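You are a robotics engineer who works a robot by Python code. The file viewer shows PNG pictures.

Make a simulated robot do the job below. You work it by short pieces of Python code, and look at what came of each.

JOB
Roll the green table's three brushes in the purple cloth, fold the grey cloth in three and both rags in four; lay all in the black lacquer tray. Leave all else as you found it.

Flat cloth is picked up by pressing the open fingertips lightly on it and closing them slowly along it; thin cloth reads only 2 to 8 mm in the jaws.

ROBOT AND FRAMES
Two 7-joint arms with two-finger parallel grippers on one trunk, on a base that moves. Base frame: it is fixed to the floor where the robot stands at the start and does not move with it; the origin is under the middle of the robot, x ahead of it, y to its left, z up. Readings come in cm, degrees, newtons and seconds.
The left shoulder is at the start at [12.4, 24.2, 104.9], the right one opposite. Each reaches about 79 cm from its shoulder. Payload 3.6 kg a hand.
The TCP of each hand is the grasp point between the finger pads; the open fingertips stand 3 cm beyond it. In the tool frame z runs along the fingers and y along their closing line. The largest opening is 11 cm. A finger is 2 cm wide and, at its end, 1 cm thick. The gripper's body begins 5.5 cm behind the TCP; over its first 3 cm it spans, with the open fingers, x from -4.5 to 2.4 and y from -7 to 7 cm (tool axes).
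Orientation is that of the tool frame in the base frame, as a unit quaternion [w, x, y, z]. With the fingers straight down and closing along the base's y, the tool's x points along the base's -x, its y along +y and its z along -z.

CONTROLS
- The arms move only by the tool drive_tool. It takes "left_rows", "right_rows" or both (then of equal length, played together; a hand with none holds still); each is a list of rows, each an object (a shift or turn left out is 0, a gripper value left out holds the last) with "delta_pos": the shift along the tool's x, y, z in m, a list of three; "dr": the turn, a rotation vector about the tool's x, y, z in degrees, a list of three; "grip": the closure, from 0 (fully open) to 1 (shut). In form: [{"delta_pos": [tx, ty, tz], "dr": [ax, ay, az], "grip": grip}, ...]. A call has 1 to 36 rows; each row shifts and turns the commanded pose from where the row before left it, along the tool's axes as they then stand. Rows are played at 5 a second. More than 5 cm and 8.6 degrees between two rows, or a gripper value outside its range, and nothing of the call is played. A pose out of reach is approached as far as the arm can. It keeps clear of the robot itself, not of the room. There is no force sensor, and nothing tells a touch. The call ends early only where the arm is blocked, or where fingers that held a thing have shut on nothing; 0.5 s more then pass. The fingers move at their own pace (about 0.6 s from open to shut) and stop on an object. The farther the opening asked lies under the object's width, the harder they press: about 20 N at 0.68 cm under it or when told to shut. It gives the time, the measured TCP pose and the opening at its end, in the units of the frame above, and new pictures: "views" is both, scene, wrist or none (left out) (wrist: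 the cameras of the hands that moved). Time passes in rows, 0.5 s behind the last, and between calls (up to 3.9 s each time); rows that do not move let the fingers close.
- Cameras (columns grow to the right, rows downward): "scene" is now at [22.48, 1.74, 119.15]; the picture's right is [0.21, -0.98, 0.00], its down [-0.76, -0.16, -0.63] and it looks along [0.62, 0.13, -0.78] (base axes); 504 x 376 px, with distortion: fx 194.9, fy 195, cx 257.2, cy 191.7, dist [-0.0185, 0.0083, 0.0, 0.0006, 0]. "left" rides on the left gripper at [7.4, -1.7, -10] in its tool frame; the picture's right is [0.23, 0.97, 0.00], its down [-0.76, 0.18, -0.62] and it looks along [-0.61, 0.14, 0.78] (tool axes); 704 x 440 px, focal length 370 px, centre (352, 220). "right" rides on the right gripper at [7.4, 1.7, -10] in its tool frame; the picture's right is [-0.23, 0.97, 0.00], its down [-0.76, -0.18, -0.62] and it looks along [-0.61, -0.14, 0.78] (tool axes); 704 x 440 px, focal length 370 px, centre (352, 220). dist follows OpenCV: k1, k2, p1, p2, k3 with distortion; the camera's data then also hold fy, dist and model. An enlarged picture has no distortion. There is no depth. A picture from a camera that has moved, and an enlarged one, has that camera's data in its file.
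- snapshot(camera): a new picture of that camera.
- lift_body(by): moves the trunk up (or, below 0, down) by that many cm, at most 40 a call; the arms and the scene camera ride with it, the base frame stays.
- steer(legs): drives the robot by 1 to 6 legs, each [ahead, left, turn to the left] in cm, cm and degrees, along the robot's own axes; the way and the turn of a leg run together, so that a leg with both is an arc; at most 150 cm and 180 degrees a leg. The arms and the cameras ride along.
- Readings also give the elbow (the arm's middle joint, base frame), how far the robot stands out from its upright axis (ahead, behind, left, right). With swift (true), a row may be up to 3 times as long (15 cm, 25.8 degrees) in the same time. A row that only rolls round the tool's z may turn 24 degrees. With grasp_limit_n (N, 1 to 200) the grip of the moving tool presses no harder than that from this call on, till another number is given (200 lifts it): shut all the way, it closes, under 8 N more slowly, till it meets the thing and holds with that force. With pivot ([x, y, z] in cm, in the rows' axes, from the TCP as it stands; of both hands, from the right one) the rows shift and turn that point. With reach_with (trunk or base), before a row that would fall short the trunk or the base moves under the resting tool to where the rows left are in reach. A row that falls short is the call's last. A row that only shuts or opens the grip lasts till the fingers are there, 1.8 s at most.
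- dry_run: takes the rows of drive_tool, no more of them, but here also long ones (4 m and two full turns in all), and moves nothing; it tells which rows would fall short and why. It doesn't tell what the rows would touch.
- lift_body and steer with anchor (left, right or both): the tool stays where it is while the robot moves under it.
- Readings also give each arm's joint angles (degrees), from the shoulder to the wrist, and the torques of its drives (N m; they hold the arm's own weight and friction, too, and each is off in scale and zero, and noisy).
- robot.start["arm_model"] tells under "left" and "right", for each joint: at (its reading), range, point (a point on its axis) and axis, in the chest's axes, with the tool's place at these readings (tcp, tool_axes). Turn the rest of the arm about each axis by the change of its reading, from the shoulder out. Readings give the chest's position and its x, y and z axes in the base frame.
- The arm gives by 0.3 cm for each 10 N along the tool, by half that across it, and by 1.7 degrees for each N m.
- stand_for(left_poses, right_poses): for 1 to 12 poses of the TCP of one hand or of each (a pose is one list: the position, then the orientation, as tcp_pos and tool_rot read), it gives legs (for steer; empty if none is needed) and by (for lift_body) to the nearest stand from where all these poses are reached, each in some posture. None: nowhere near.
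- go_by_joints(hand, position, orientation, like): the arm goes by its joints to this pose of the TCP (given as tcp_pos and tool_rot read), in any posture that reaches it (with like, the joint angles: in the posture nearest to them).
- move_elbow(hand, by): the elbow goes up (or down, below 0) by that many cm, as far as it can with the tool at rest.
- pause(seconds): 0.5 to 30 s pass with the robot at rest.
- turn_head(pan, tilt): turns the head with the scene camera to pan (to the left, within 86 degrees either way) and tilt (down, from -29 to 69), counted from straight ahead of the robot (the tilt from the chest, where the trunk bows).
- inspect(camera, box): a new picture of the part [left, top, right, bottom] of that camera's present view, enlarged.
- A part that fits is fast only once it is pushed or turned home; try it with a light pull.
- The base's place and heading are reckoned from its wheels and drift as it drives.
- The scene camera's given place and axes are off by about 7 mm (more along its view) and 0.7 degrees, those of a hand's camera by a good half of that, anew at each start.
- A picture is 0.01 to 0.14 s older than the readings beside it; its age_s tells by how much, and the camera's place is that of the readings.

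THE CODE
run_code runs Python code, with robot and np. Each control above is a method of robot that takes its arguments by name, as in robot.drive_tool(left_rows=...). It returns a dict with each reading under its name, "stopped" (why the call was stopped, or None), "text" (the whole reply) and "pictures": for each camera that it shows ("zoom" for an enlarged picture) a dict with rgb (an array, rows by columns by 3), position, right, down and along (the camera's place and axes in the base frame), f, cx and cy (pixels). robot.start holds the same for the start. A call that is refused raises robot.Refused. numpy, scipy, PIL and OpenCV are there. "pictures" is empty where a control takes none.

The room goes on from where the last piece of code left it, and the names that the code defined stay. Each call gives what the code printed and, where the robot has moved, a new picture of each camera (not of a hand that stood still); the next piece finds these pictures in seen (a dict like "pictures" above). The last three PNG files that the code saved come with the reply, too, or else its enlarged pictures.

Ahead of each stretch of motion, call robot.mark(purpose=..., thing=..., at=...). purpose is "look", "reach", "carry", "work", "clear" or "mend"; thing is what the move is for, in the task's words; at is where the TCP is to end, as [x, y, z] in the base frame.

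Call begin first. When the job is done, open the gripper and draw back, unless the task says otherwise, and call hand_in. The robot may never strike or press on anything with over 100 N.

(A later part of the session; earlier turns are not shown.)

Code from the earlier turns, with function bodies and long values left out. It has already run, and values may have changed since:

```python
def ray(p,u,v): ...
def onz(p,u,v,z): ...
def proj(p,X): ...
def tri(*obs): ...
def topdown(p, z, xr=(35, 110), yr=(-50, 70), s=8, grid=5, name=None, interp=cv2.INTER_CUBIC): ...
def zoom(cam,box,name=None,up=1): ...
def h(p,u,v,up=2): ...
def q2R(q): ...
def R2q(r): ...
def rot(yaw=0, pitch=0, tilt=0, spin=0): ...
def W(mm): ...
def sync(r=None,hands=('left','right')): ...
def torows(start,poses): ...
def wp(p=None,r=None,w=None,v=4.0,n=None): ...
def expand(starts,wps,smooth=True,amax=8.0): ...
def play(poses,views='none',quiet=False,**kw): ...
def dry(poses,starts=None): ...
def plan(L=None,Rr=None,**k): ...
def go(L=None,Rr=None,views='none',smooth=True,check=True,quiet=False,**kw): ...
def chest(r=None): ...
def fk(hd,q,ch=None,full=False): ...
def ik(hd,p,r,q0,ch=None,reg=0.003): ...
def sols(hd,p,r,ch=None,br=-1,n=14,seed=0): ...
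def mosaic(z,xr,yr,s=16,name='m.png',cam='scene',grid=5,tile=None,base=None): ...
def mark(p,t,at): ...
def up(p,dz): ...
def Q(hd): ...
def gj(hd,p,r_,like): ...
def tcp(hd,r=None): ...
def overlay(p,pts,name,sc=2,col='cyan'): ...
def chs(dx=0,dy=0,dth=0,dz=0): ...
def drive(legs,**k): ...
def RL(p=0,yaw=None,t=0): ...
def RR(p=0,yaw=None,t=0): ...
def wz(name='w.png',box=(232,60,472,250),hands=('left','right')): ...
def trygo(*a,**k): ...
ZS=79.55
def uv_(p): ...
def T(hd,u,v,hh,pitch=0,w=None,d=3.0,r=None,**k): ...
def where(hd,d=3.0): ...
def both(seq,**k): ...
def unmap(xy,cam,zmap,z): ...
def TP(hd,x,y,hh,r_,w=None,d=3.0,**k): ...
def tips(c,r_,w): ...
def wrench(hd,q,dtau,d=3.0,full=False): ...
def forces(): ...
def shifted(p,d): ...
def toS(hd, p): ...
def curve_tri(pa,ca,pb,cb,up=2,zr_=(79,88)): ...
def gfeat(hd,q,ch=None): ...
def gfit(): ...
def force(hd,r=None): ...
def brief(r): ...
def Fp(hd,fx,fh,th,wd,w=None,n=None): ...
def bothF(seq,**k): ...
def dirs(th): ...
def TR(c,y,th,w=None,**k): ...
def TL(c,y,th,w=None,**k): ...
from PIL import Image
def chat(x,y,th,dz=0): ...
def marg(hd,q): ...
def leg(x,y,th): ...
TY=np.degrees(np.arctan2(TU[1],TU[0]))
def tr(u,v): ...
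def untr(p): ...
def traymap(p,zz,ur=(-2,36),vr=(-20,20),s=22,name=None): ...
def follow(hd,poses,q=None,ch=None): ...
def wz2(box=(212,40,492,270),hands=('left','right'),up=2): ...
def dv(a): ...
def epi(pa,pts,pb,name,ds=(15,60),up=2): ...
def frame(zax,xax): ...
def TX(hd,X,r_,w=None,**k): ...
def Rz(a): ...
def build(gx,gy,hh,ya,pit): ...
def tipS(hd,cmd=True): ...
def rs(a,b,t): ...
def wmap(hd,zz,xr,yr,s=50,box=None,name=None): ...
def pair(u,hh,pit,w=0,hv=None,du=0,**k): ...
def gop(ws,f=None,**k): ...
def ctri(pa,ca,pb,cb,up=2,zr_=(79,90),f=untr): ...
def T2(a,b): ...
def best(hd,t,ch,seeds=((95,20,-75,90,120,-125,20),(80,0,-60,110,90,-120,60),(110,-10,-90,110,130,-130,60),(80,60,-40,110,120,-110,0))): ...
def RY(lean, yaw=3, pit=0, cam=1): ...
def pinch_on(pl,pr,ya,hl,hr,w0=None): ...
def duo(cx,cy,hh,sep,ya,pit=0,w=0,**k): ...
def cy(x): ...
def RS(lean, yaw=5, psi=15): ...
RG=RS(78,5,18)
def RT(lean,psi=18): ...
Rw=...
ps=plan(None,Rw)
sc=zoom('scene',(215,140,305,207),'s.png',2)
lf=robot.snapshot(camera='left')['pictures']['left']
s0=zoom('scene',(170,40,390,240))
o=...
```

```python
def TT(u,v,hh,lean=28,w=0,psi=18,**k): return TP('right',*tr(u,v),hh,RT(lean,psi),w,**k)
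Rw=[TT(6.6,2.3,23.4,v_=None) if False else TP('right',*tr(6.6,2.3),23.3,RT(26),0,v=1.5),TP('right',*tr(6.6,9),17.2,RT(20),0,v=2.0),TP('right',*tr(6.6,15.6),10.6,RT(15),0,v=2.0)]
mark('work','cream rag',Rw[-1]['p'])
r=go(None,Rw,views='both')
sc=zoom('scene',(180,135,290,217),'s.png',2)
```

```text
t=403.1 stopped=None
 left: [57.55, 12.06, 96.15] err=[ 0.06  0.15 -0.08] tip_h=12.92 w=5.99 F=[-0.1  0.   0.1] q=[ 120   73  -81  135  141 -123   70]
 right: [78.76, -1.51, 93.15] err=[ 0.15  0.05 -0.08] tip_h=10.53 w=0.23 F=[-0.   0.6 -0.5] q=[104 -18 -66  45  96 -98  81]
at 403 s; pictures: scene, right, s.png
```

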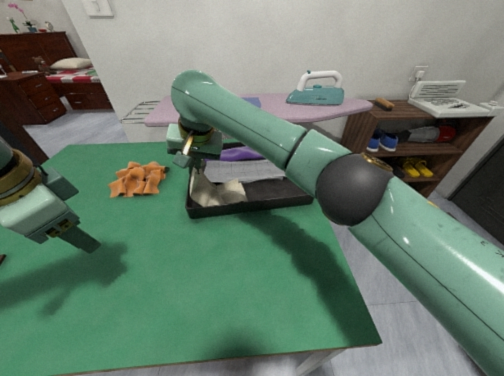

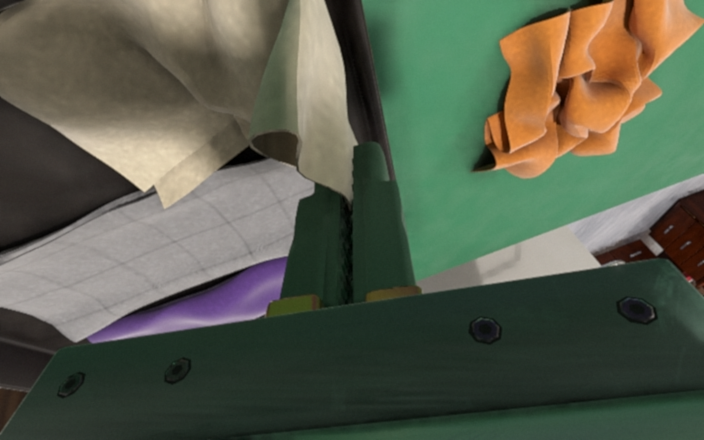

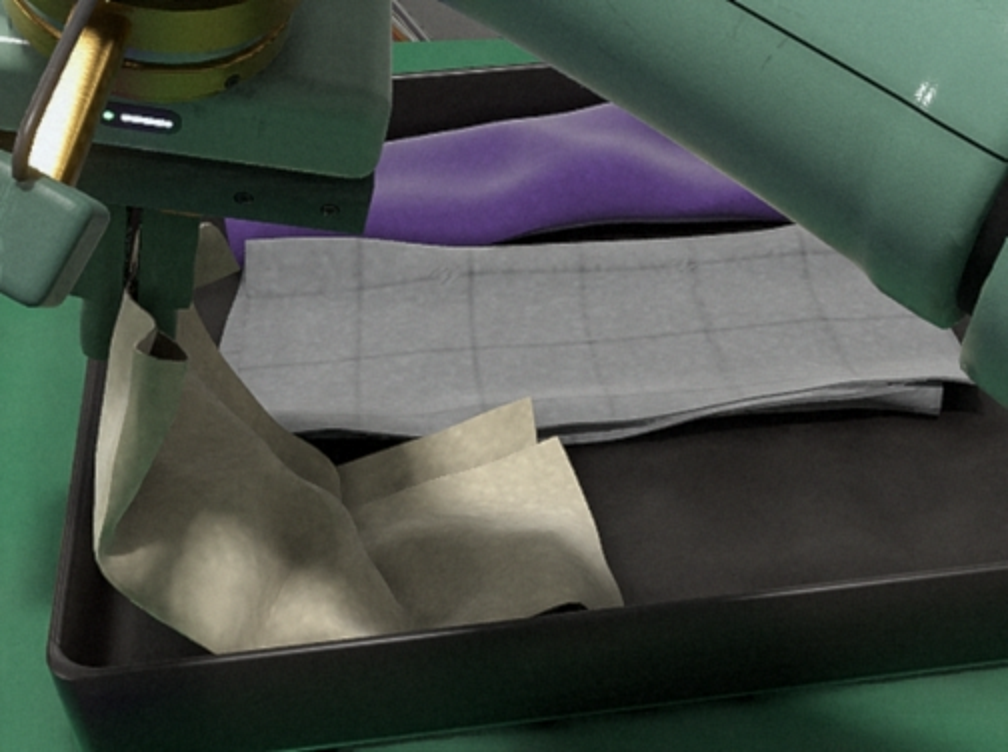

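```python
tm=traymap(sc,ZS+1.0,ur=(-2,24),vr=(-8,22),s=32,name='m.png')
b=toS('right',zoom('right',(0,0,380,238),'r.png',2))
for nm,uv in dict(c1=(530,400),c2=(557,437),kink=(335,465),near=(620,605),nearfold=(215,652),k2=(100,560)).items():
    print(nm,[untr(onz(*h(sc,*uv),ZS+z)).round(1).tolist() for z in (1,2,3,5)])
Image.fromarray(robot.snapshot(camera='left')['pictures']['left']['rgb']).save('l.png')
```

```text
c1 [[14.5, 3.4], [13.2, 3.5], [12.0, 3.6], [9.4, 3.7]]
c2 [[12.3, 2.7], [11.0, 2.8], [9.8, 2.9], [7.4, 3.0]]
kink [[12.1, 10.5], [10.9, 10.3], [9.6, 10.2], [7.2, 10.0]]
near [[3.6, 1.7], [2.5, 1.8], [1.5, 1.9], [-0.5, 2.1]]
nearfold [[3.7, 14.3], [2.7, 14.1], [1.7, 13.9], [-0.4, 13.4]]
k2 [[8.6, 18.1], [7.4, 17.8], [6.3, 17.5], [4.0, 16.9]]
at 403 s; pictures: m.png, r.png, l.png
```

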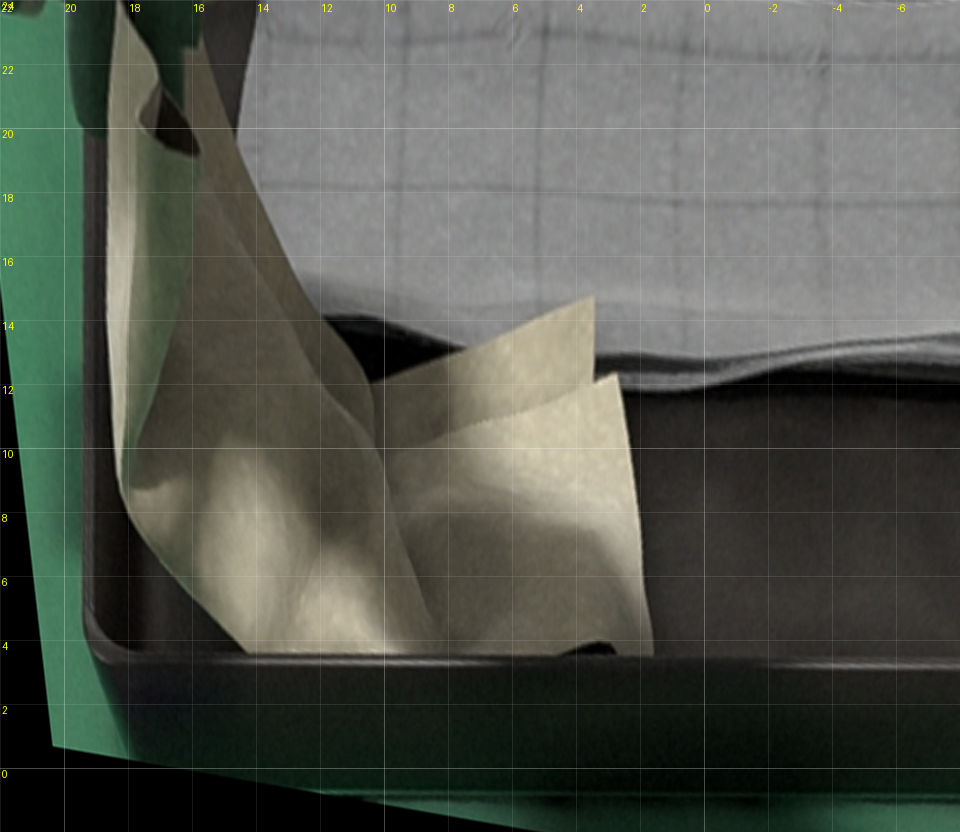

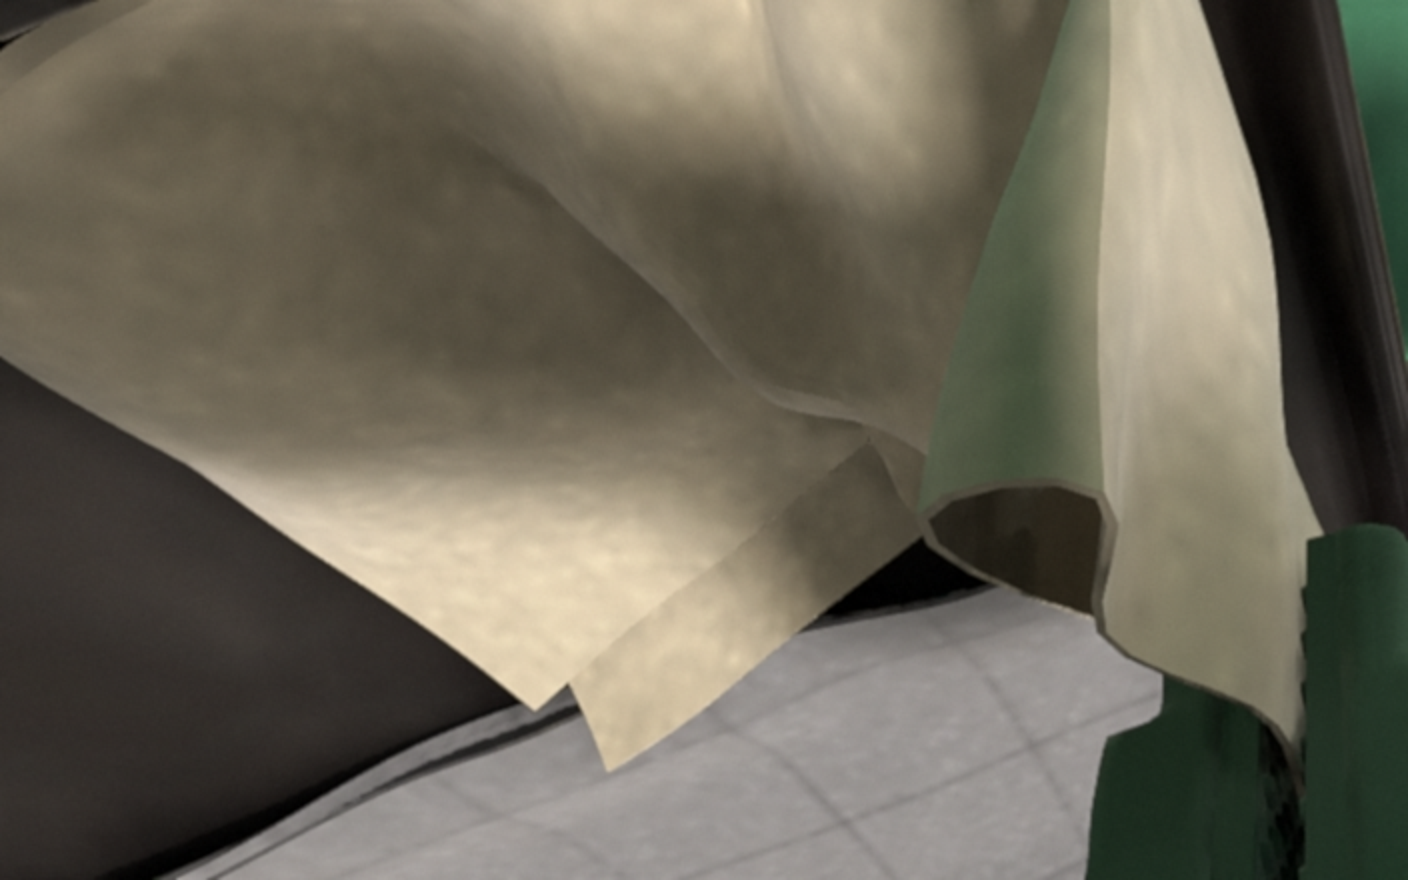

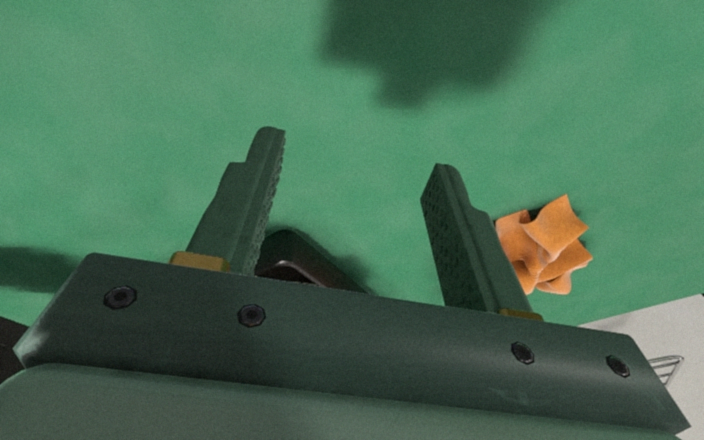

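```python
for nm,a_,b_ in (('c1',(530,400),(608,770)),('c2',(557,437),(535,708)),('kin',(340,505),(870,437)),('tubeL',(188,358),(922,518)),('tubeT',(153,322),(1105,490))):
    print(nm,T2(h(sc,*a_),h(b,*b_)))
full=toS('right',robot.snapshot(camera='right')['pictures']['right'])
traymap(full,ZS+1.2,ur=(-2,20),vr=(-4,22),s=36,name='m.png');
sc2=zoom('scene',(185,165,255,217),'s.png',2)
```

```text
c1 (array([13.23,  3.53,  1.92]), [0.08, 0.08])
c2 (array([12.29,  2.78,  0.8 ]), [0.15, 0.15])
kin (array([ 9.74, 10.51,  0.94]), [0.26, 0.26])
tubeL (array([ 2.27, 12.89, 12.94]), [0.22, 0.22])
tubeT (array([ 1.85, 13.84, 14.22]), [0.63, 0.63])
at 403 s; pictures: m.png, s.png
```

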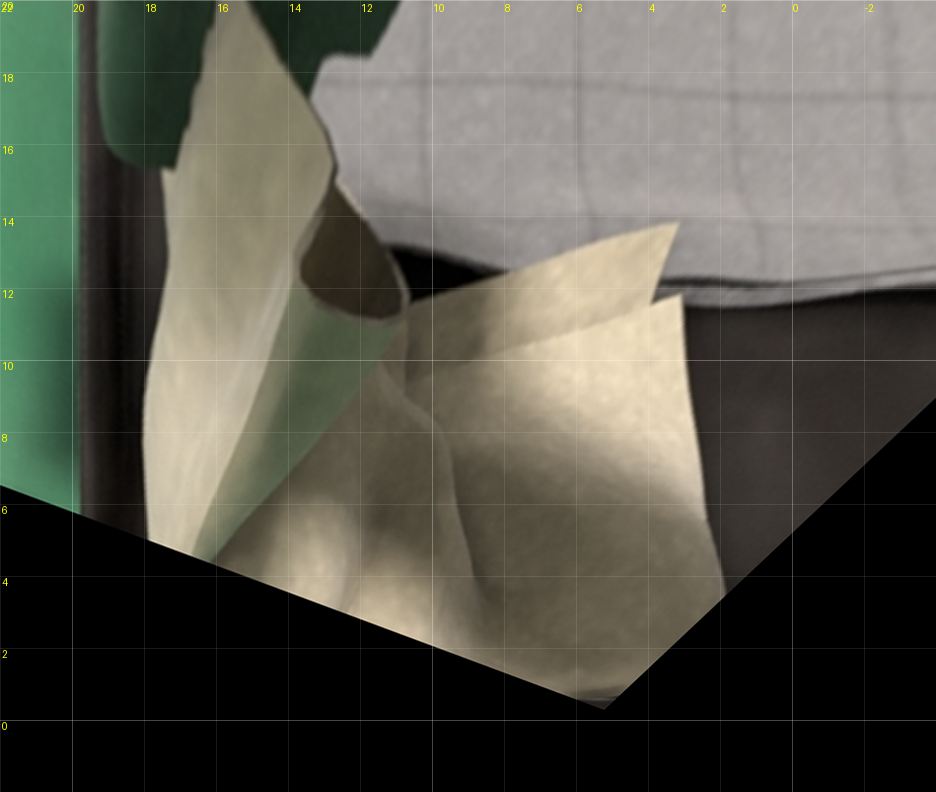

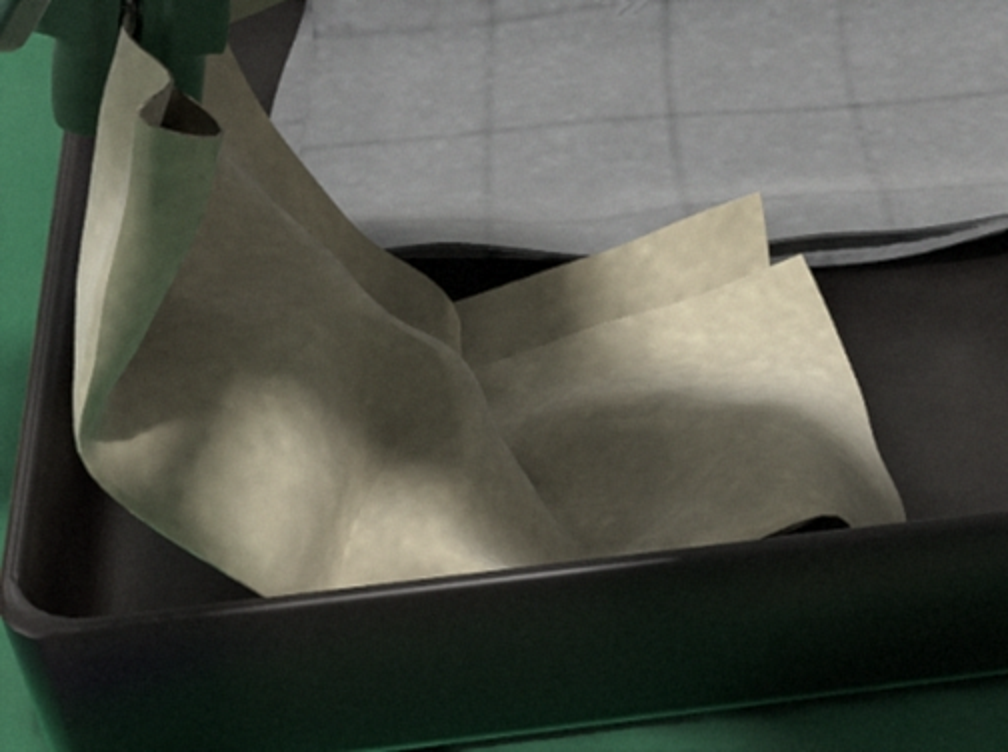

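```python
def TQ(u,v,hh,lean,dy=0,w=0,psi=18,**k): return TP('right',*tr(u,v),hh,RS(lean,TY+dy,psi),w,**k)
Rw=[TQ(6.8,11,17.5,20,-3,v=3),TQ(7.0,8.0,25.5,26,-8,v=2.5),TQ(7.0,7.0,25.8,26,-8,n=2),TQ(7.0,4.5,23.2,26,-8,v=1.5),TQ(6.9,-5,15.3,28,-4,v=2.0),TQ(6.8,-13.3,9.3,28,0,v=1.8)]
ps=plan(None,Rw);o=follow('right',ps['right']);print(len(o),min(marg('right',q).min() for q,e in o).round(0),max(e for q,e in o))
mark('mend','cream rag',Rw[-1]['p'])
r=go(None,Rw,views='both')
sc=zoom('scene',(215,140,325,222),'s.png',2)
traymap(sc,ZS+1.0,ur=(-2,22),vr=(-18,12),s=32,name='m.png');
```

```text
Traceback (most recent call last):
  File "code195", line 2, in <module>
    Rw=[TQ(6.8,11,17.5,20,-3,v=3),TQ(7.0,8.0,25.5,26,-8,v=2.5),TQ(7.0,7.0,25.8,26,-8,n=2),TQ(7.0,4.5,23.2,26,-8,v=1.5),TQ(6.9,-5,15.3,28,-4,v=2.0),TQ(6.8,-13.3,9.3,28,0,v=1.8)]
        ~~^^^^^^^^^^^^^^^^^^^^^^^
TypeError: TQ() got multiple values for argument 'v'
at 403 s; pictures: none, as the robot has not moved
```

```python
def TQ(u_,v_,hh,lean,dy=0,w=0,psi=18,**k): return TP('right',*tr(u_,v_),hh,RS(lean,TY+dy,psi),w,**k)
Rw=[TQ(6.8,11,17.5,20,-3,v=3),TQ(7.0,8.0,25.5,26,-8,v=2.5),TQ(7.0,7.0,25.8,26,-8,n=2),TQ(7.0,4.5,23.2,26,-8,v=1.5),TQ(6.9,-5,15.3,28,-4,v=2.0),TQ(6.8,-13.3,9.3,28,0,v=1.8)]
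ps=plan(None,Rw);o=follow('right',ps['right']);print(len(o),min(marg('right',q).min() for q,e in o).round(0),max(e for q,e in o))
mark('mend','cream rag',Rw[-1]['p'])
r=go(None,Rw,views='both')
sc=zoom('scene',(215,140,325,222),'s.png',2)
traymap(sc,ZS+1.0,ur=(-2,22),vr=(-18,12),s=32,name='m.png');
```

```text
25 9.0 0.000558324207131451
t=408.7 stopped=None
 left: [57.55, 12.06, 96.16] err=[ 0.06  0.15 -0.07] tip_h=12.93 w=5.99 F=[-0.4  0.7 -0.1] q=[ 120   73  -81  135  141 -123   70]
 right: [84.21, -30.59, 91.54] err=[ 0.17 -0.03 -0.15] tip_h=9.15 w=0.23 F=[-0.   0.1  0. ] q=[  88   25  -49   72  110 -103   64]
at 409 s; pictures: scene, right, s.png, m.png
```

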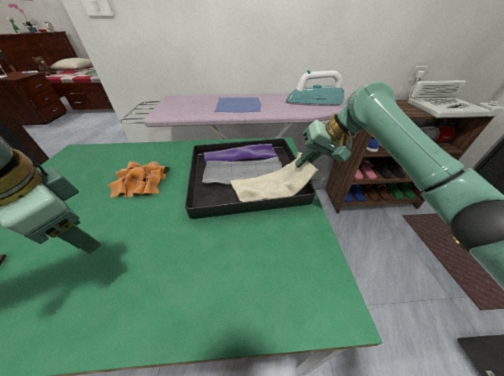

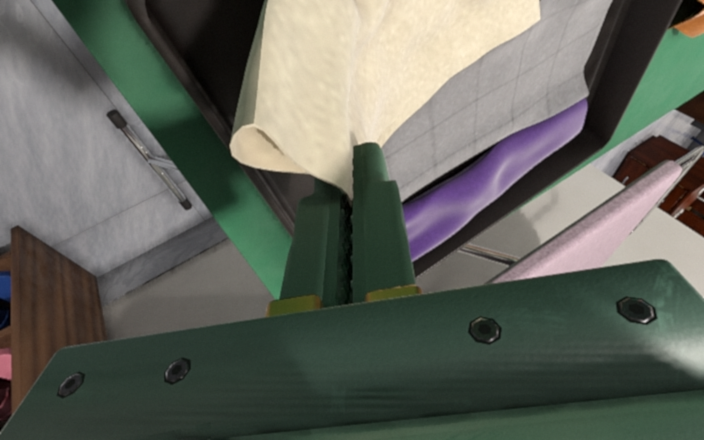

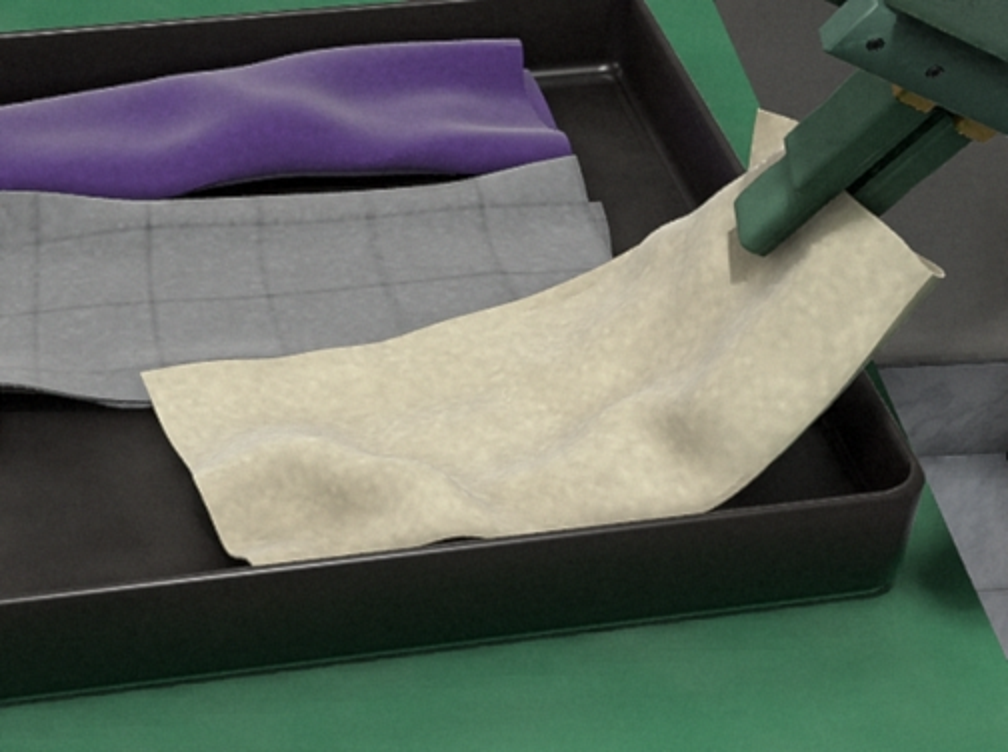

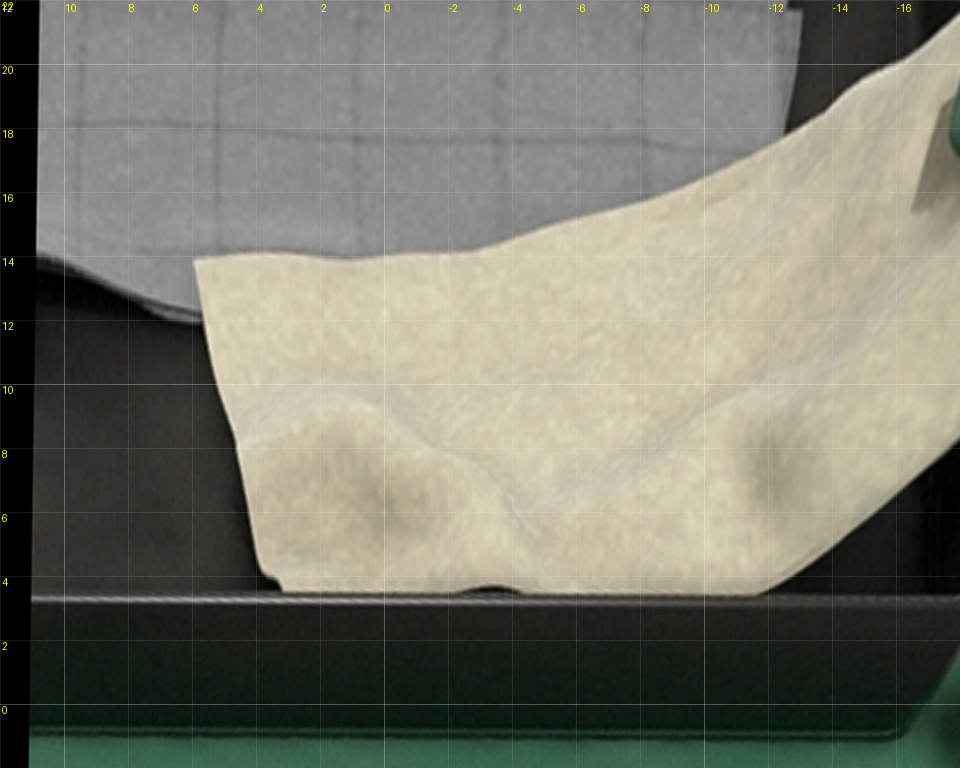

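```python
Rw=[TQ(6.6,-16.0,9.0,28,0,v=1.2),TQ(6.7,-13.3,10.2,14,0,v=1.6),TQ(6.9,-9.5,9.8,-4,0,v=1.6),TQ(7.0,-5.3,6.2,-18,0,v=1.6),TQ(7.0,-2.6,3.4,-25,0,v=1.2)]
ps=plan(None,Rw+[TQ(7,-1,2.2,-27)]);o=follow('right',ps['right']);print(len(o),min(marg('right',q).min() for q,e in o).round(0),max(e for q,e in o),o[-1][0].round(),dry(ps))
if 'every row is in reach' in dry(ps):
    mark('work','cream rag',Rw[-1]['p'])
    r=go(None,Rw,views='both')
    sc=zoom('scene',(215,140,325,222),'s.png',2)
    traymap(sc,ZS+1.5,ur=(-2,22),vr=(-18,12),s=32,name='m.png');
```

```text
18 11.0 0.0006770986379619235 [  98.  -12.  -82.   48.   88. -123.   85.] every row is in reach
t=412.5 stopped=None
 left: [57.55, 12.03, 96.17] err=[ 0.06  0.12 -0.06] tip_h=12.94 w=5.99 F=[ 0.2 -0.1 -0.4] q=[ 120   73  -81  135  141 -123   70]
 right: [82.01, -17.45, 85.76] err=[ 0.12  0.04 -0.1 ] tip_h=3.31 w=0.23 F=[-0.3  1.1 -0.2] q=[  99   -8  -81   54   91 -124   87]
at 413 s; pictures: scene, right, s.png, m.png
```

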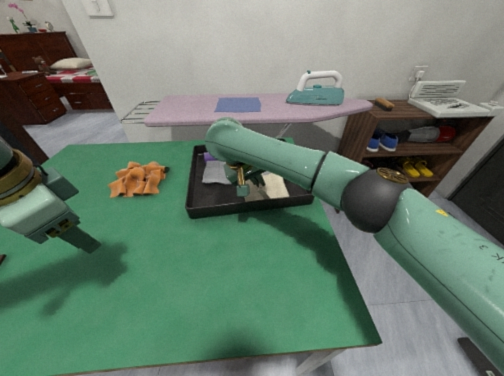

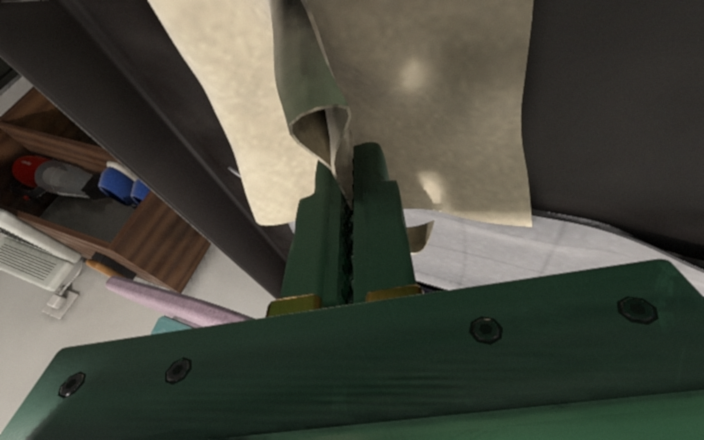

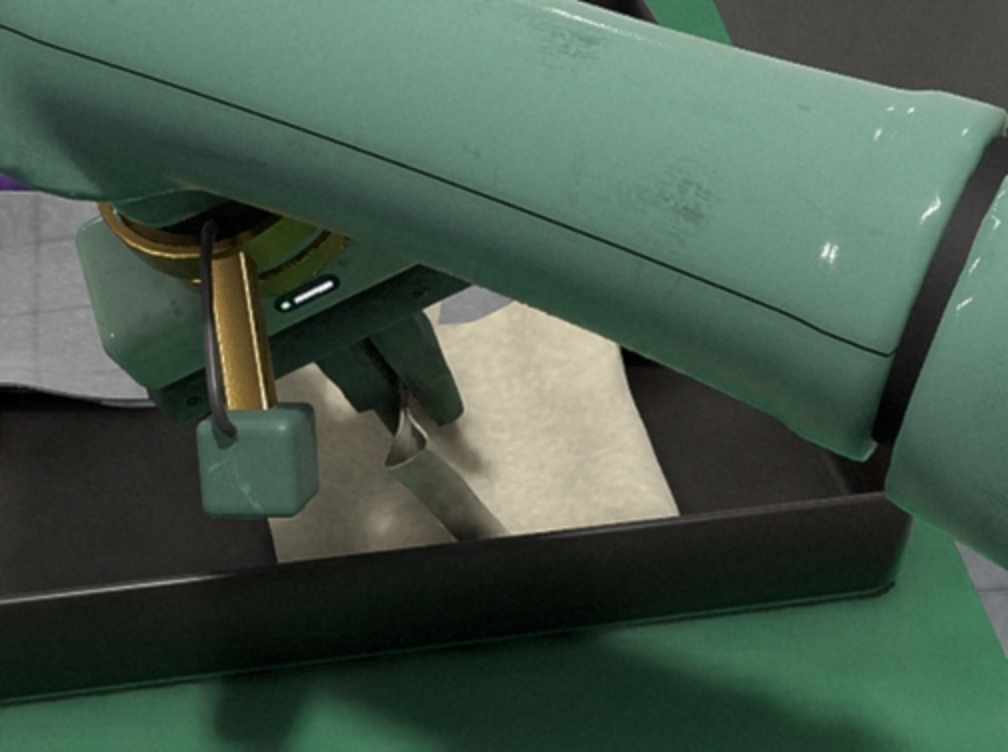

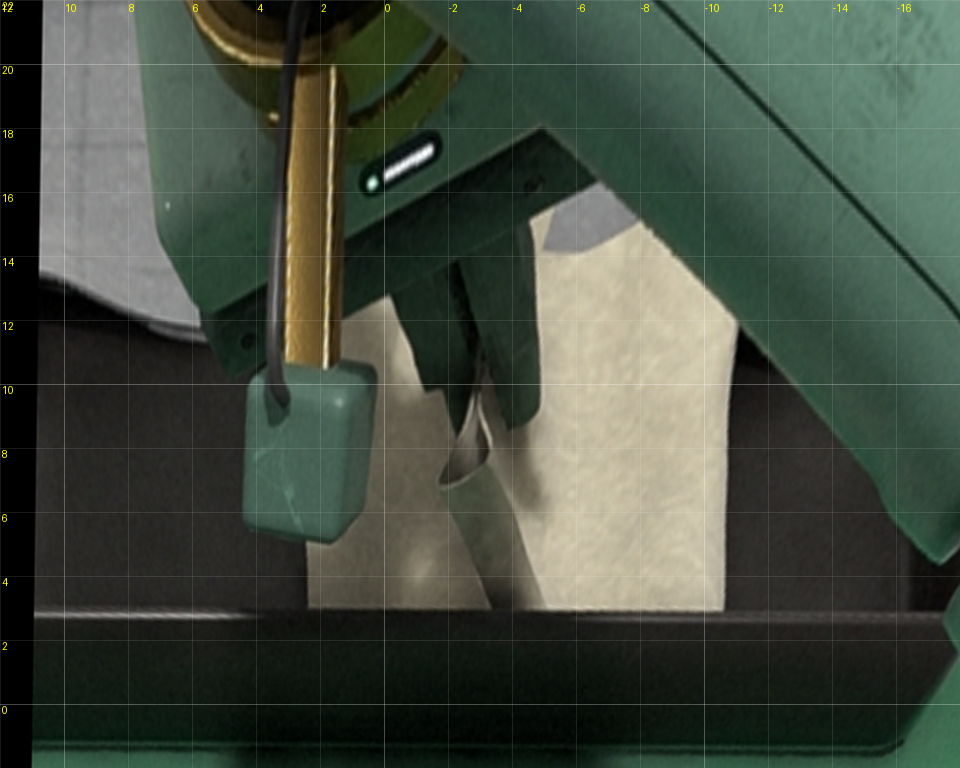

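```python
Rw=[TQ(7.0,-0.5,2.4,-32,0,v=0.9),TQ(7.0,-0.3,2.7,-32,0,w=1.8,n=2),TQ(6.9,3.6,2.9,-26,0,w=2.0,v=1.3),TQ(5.0,5,8,-12,0,w=2.0,v=2.5),TQ(2,-2,15,5,0,w=1,v=3.5)]
ps=plan(None,Rw);o=follow('right',ps['right']);print(len(o),min(marg('right',q).min() for q,e in o).round(0),max(e for q,e in o),o[-1][0].round(),dry(ps))
if 'every row is in reach' in dry(ps):
    mark('work','cream rag',Rw[0]['p'])
    r=go(None,Rw[:1],views='both')
    sc=zoom('scene',(215,140,325,222),'s.png',2)
    b=toS('right',robot.snapshot(camera='right')['pictures']['right'])
    traymap(b,ZS+1.5,ur=(-2,22),vr=(-18,12),s=32,name='m.png');
```

```text
15 1.0 0.07544555244308371 [ 108.   13.  -71.   82.  115. -117.   96.] every row is in reach
t=413.6 stopped=None
 left: [57.55, 12.03, 96.17] err=[ 0.06  0.12 -0.06] tip_h=12.94 w=5.99 F=[-0.2 -0.1  0.8] q=[ 120   73  -81  135  141 -123   70]
 right: [81.57, -15.06, 84.58] err=[ 0.11  0.06 -0.11] tip_h=2.29 w=0.23 F=[-0.5  0.1 -0.2] q=[  99  -18  -84   42   87 -124   84]
at 414 s; pictures: scene, right, s.png, m.png
```

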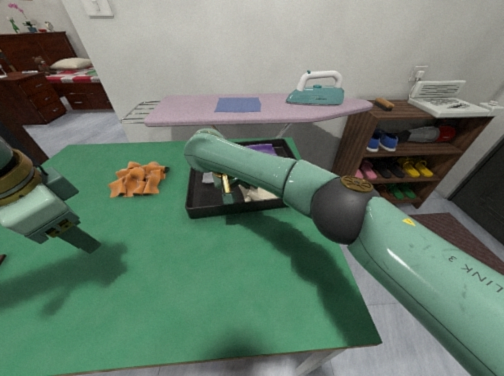

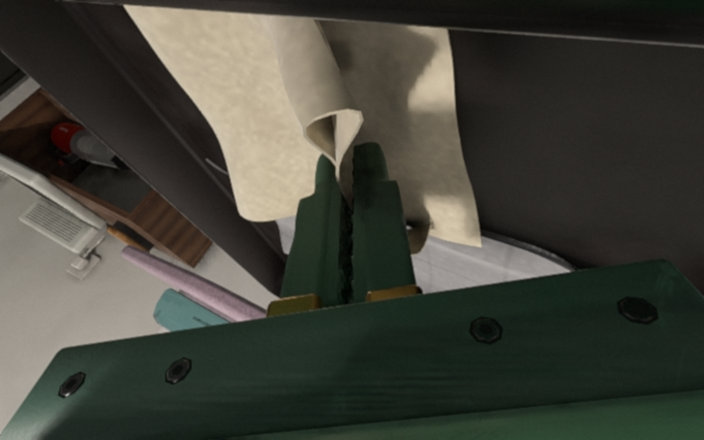

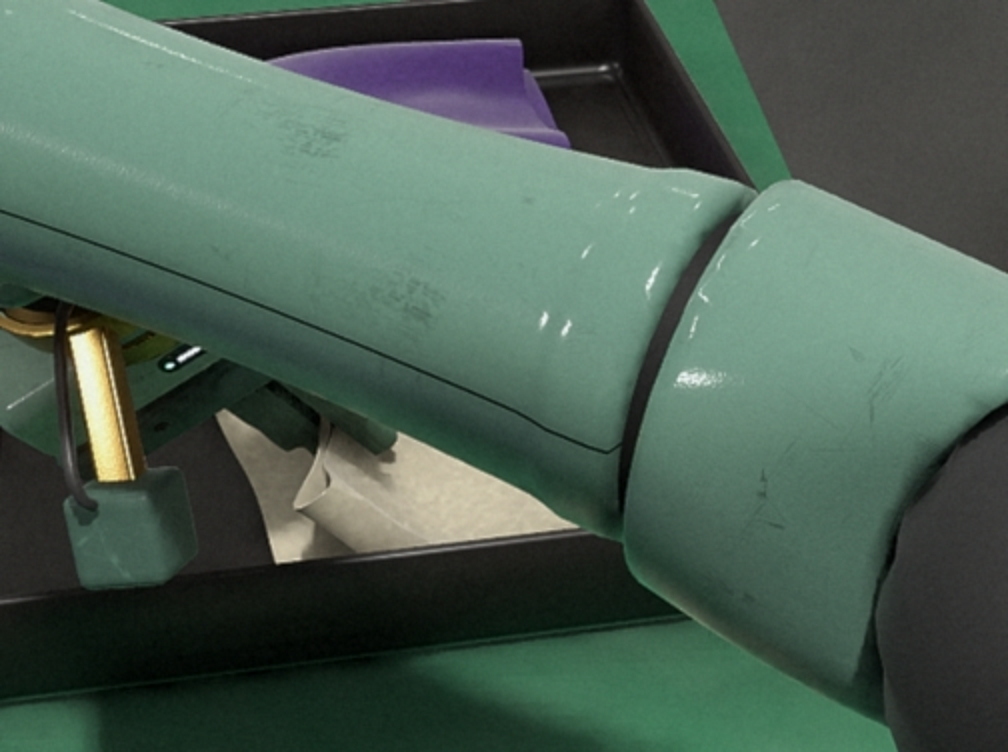

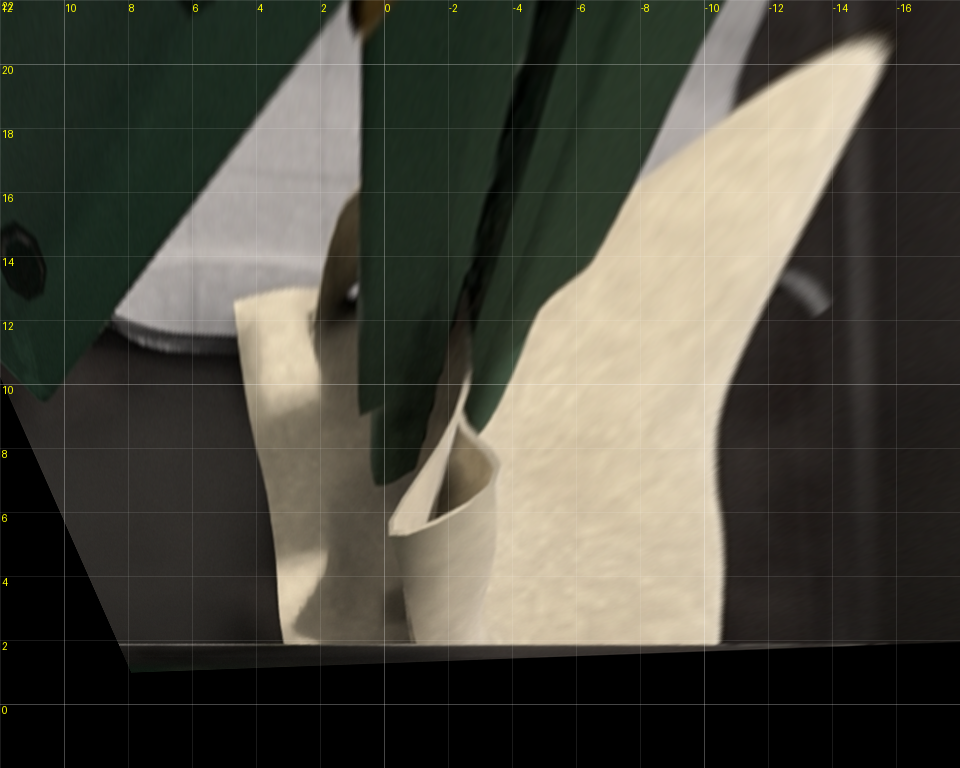

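```python
Rw=[TQ(7.0,0.4,2.4,-30,0,n=2),TQ(7.0,0.5,2.7,-29,0,w=1.8,n=2),TQ(6.9,4.0,2.8,-20,0,w=2.0,v=1.2),TQ(5.8,4.5,7,-10,0,w=2.0,v=2.5),TQ(3,-6,15,8,0,w=0.5,v=3.5)]
ps=plan(None,Rw);o=follow('right',ps['right']);print(len(o),min(marg('right',q).min() for q,e in o).round(0),max(e for q,e in o),o[-1][0].round(),dry(ps))
if 'every row is in reach' in dry(ps):
    mark('clear','cream rag',Rw[-1]['p'])
    r=trygo(None,Rw,views='both')
    sc=zoom('scene',(215,140,325,222),'s.png',2)
    traymap(sc,ZS+2,ur=(-2,22),vr=(-18,12),s=32,name='m.png');
```

```text
14 4.0 0.0008770113589963899 [ 102.   17.  -62.   82.  113. -122.   92.] every row is in reach
t=416.9 stopped=None
 left: [57.54, 12.06, 96.15] err=[ 0.05  0.15 -0.08] tip_h=12.92 w=5.99 F=[-0.1  0.6 -0.5] q=[ 120   73  -81  135  141 -123   70]
 right: [78.94, -23.1, 97.64] err=[ 0.1   0.02 -0.06] tip_h=14.95 w=0.45 F=[-0.1 -0.2 -0.1] q=[ 101   16  -60   82  112 -122   92]
at 417 s; pictures: scene, right, s.png, m.png
```

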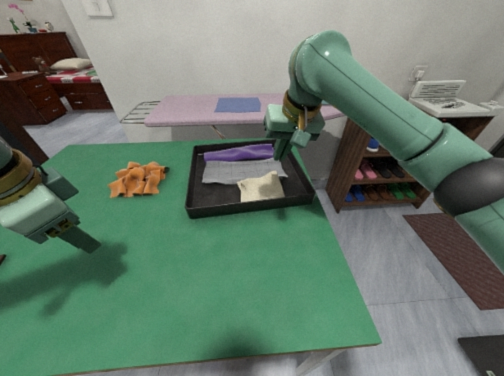

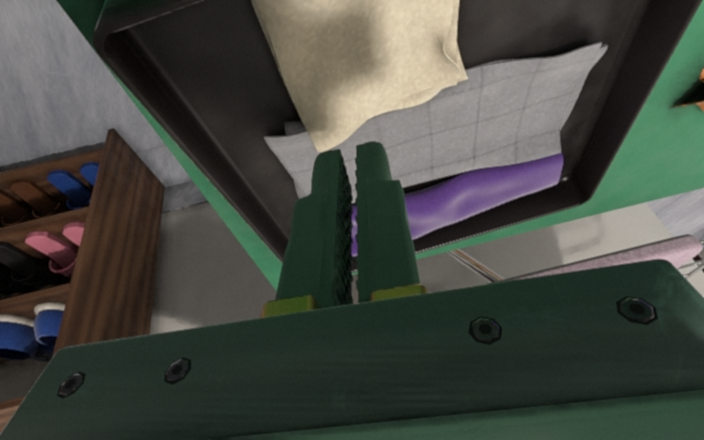

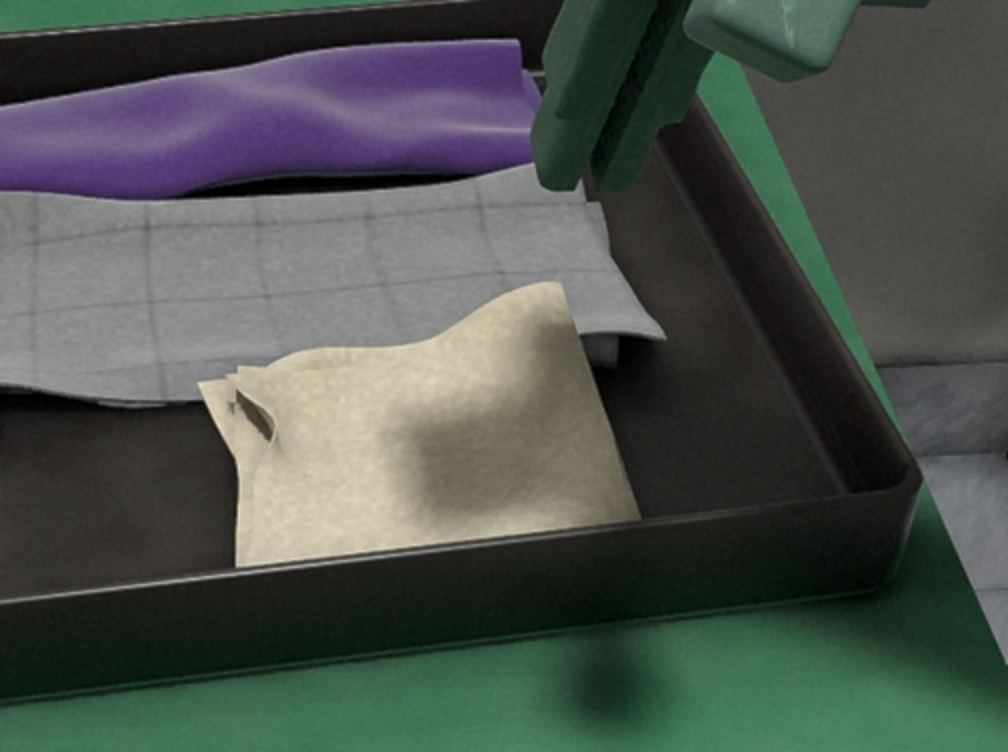

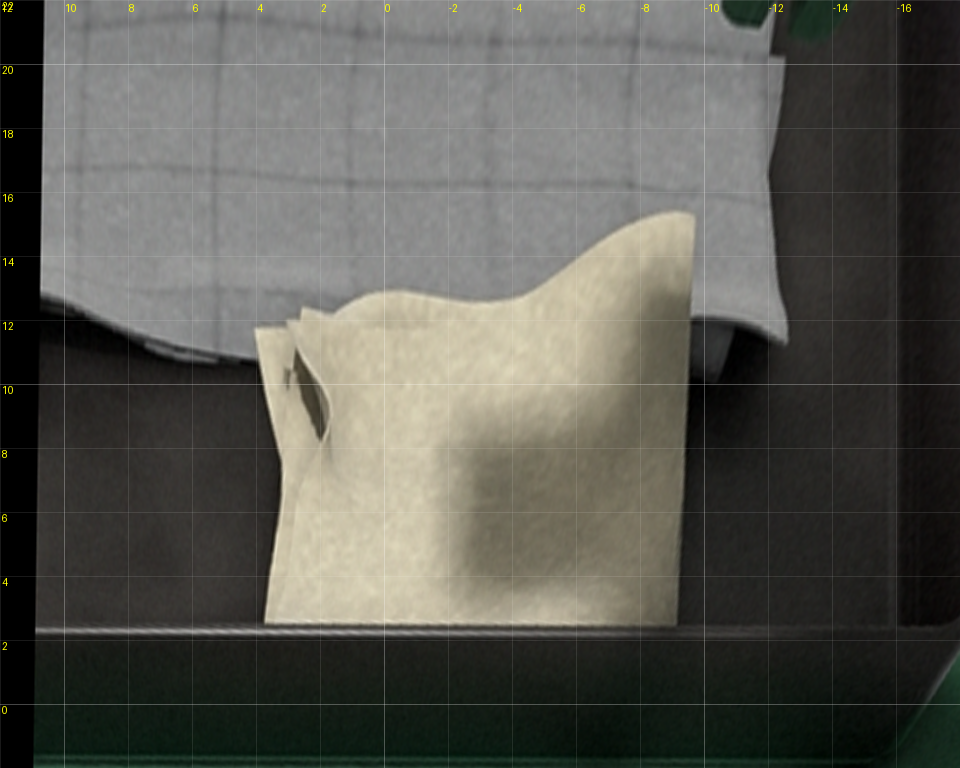

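```python
b=toS('right',zoom('right',(220,0,500,175),'r.png',2))
traymap(toS('right',robot.snapshot(camera='right')['pictures']['right']),ZS+2,ur=(-2,22),vr=(-18,12),s=32,name='m.png');
```

```text
at 417 s; pictures: r.png, m.png
```

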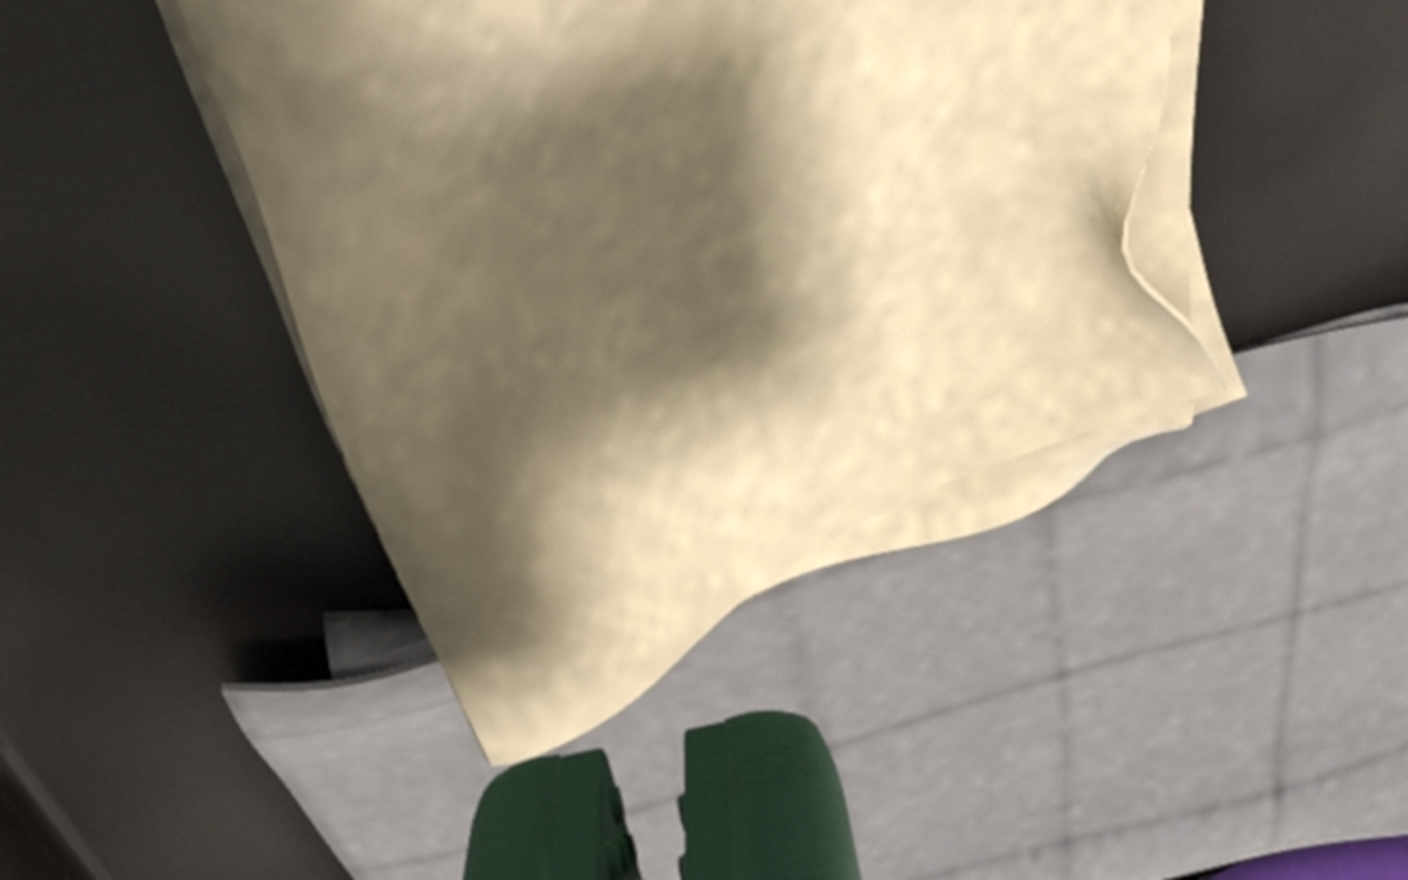

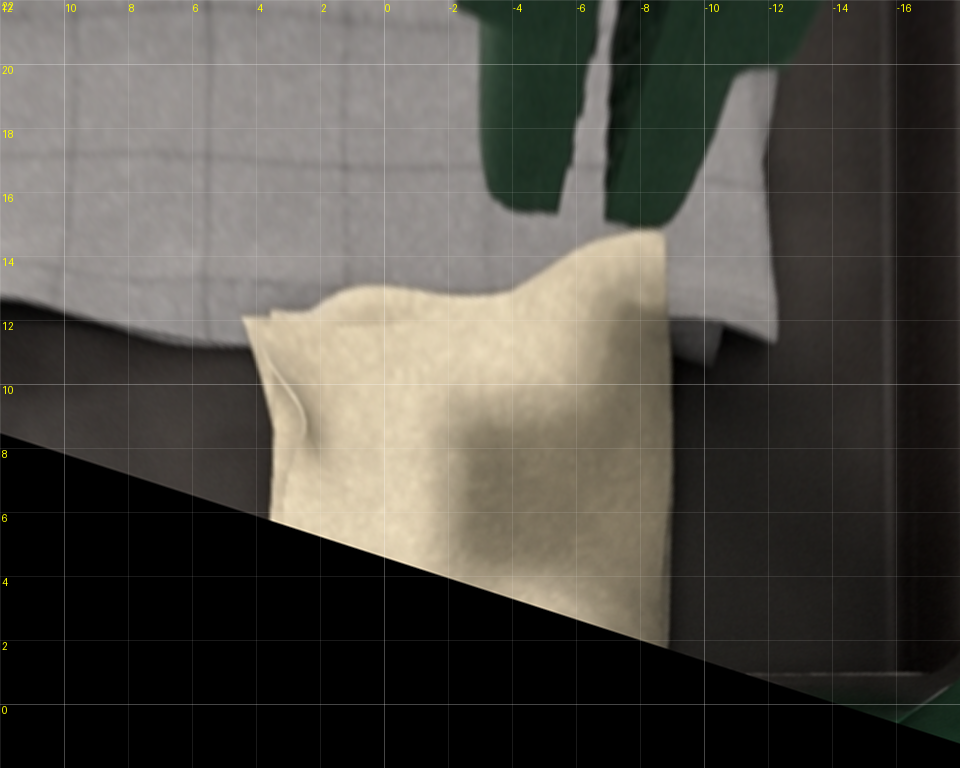

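```python
print(T2(h(sc,560,283),h(b,495,765)))
so=zoom('scene',(100,150,180,210),'s.png',2)
lo=toS('left',zoom('left',(455,180,645,300),'l.png',2))
m=mosaic(ZS+1.5,(76,106),(6,36),s=30,name='m.png',tile=80)
```

```text
(array([11.9 , -8.51,  4.67]), [0.23, 0.23])
at 417 s; pictures: s.png, l.png, m.png
```

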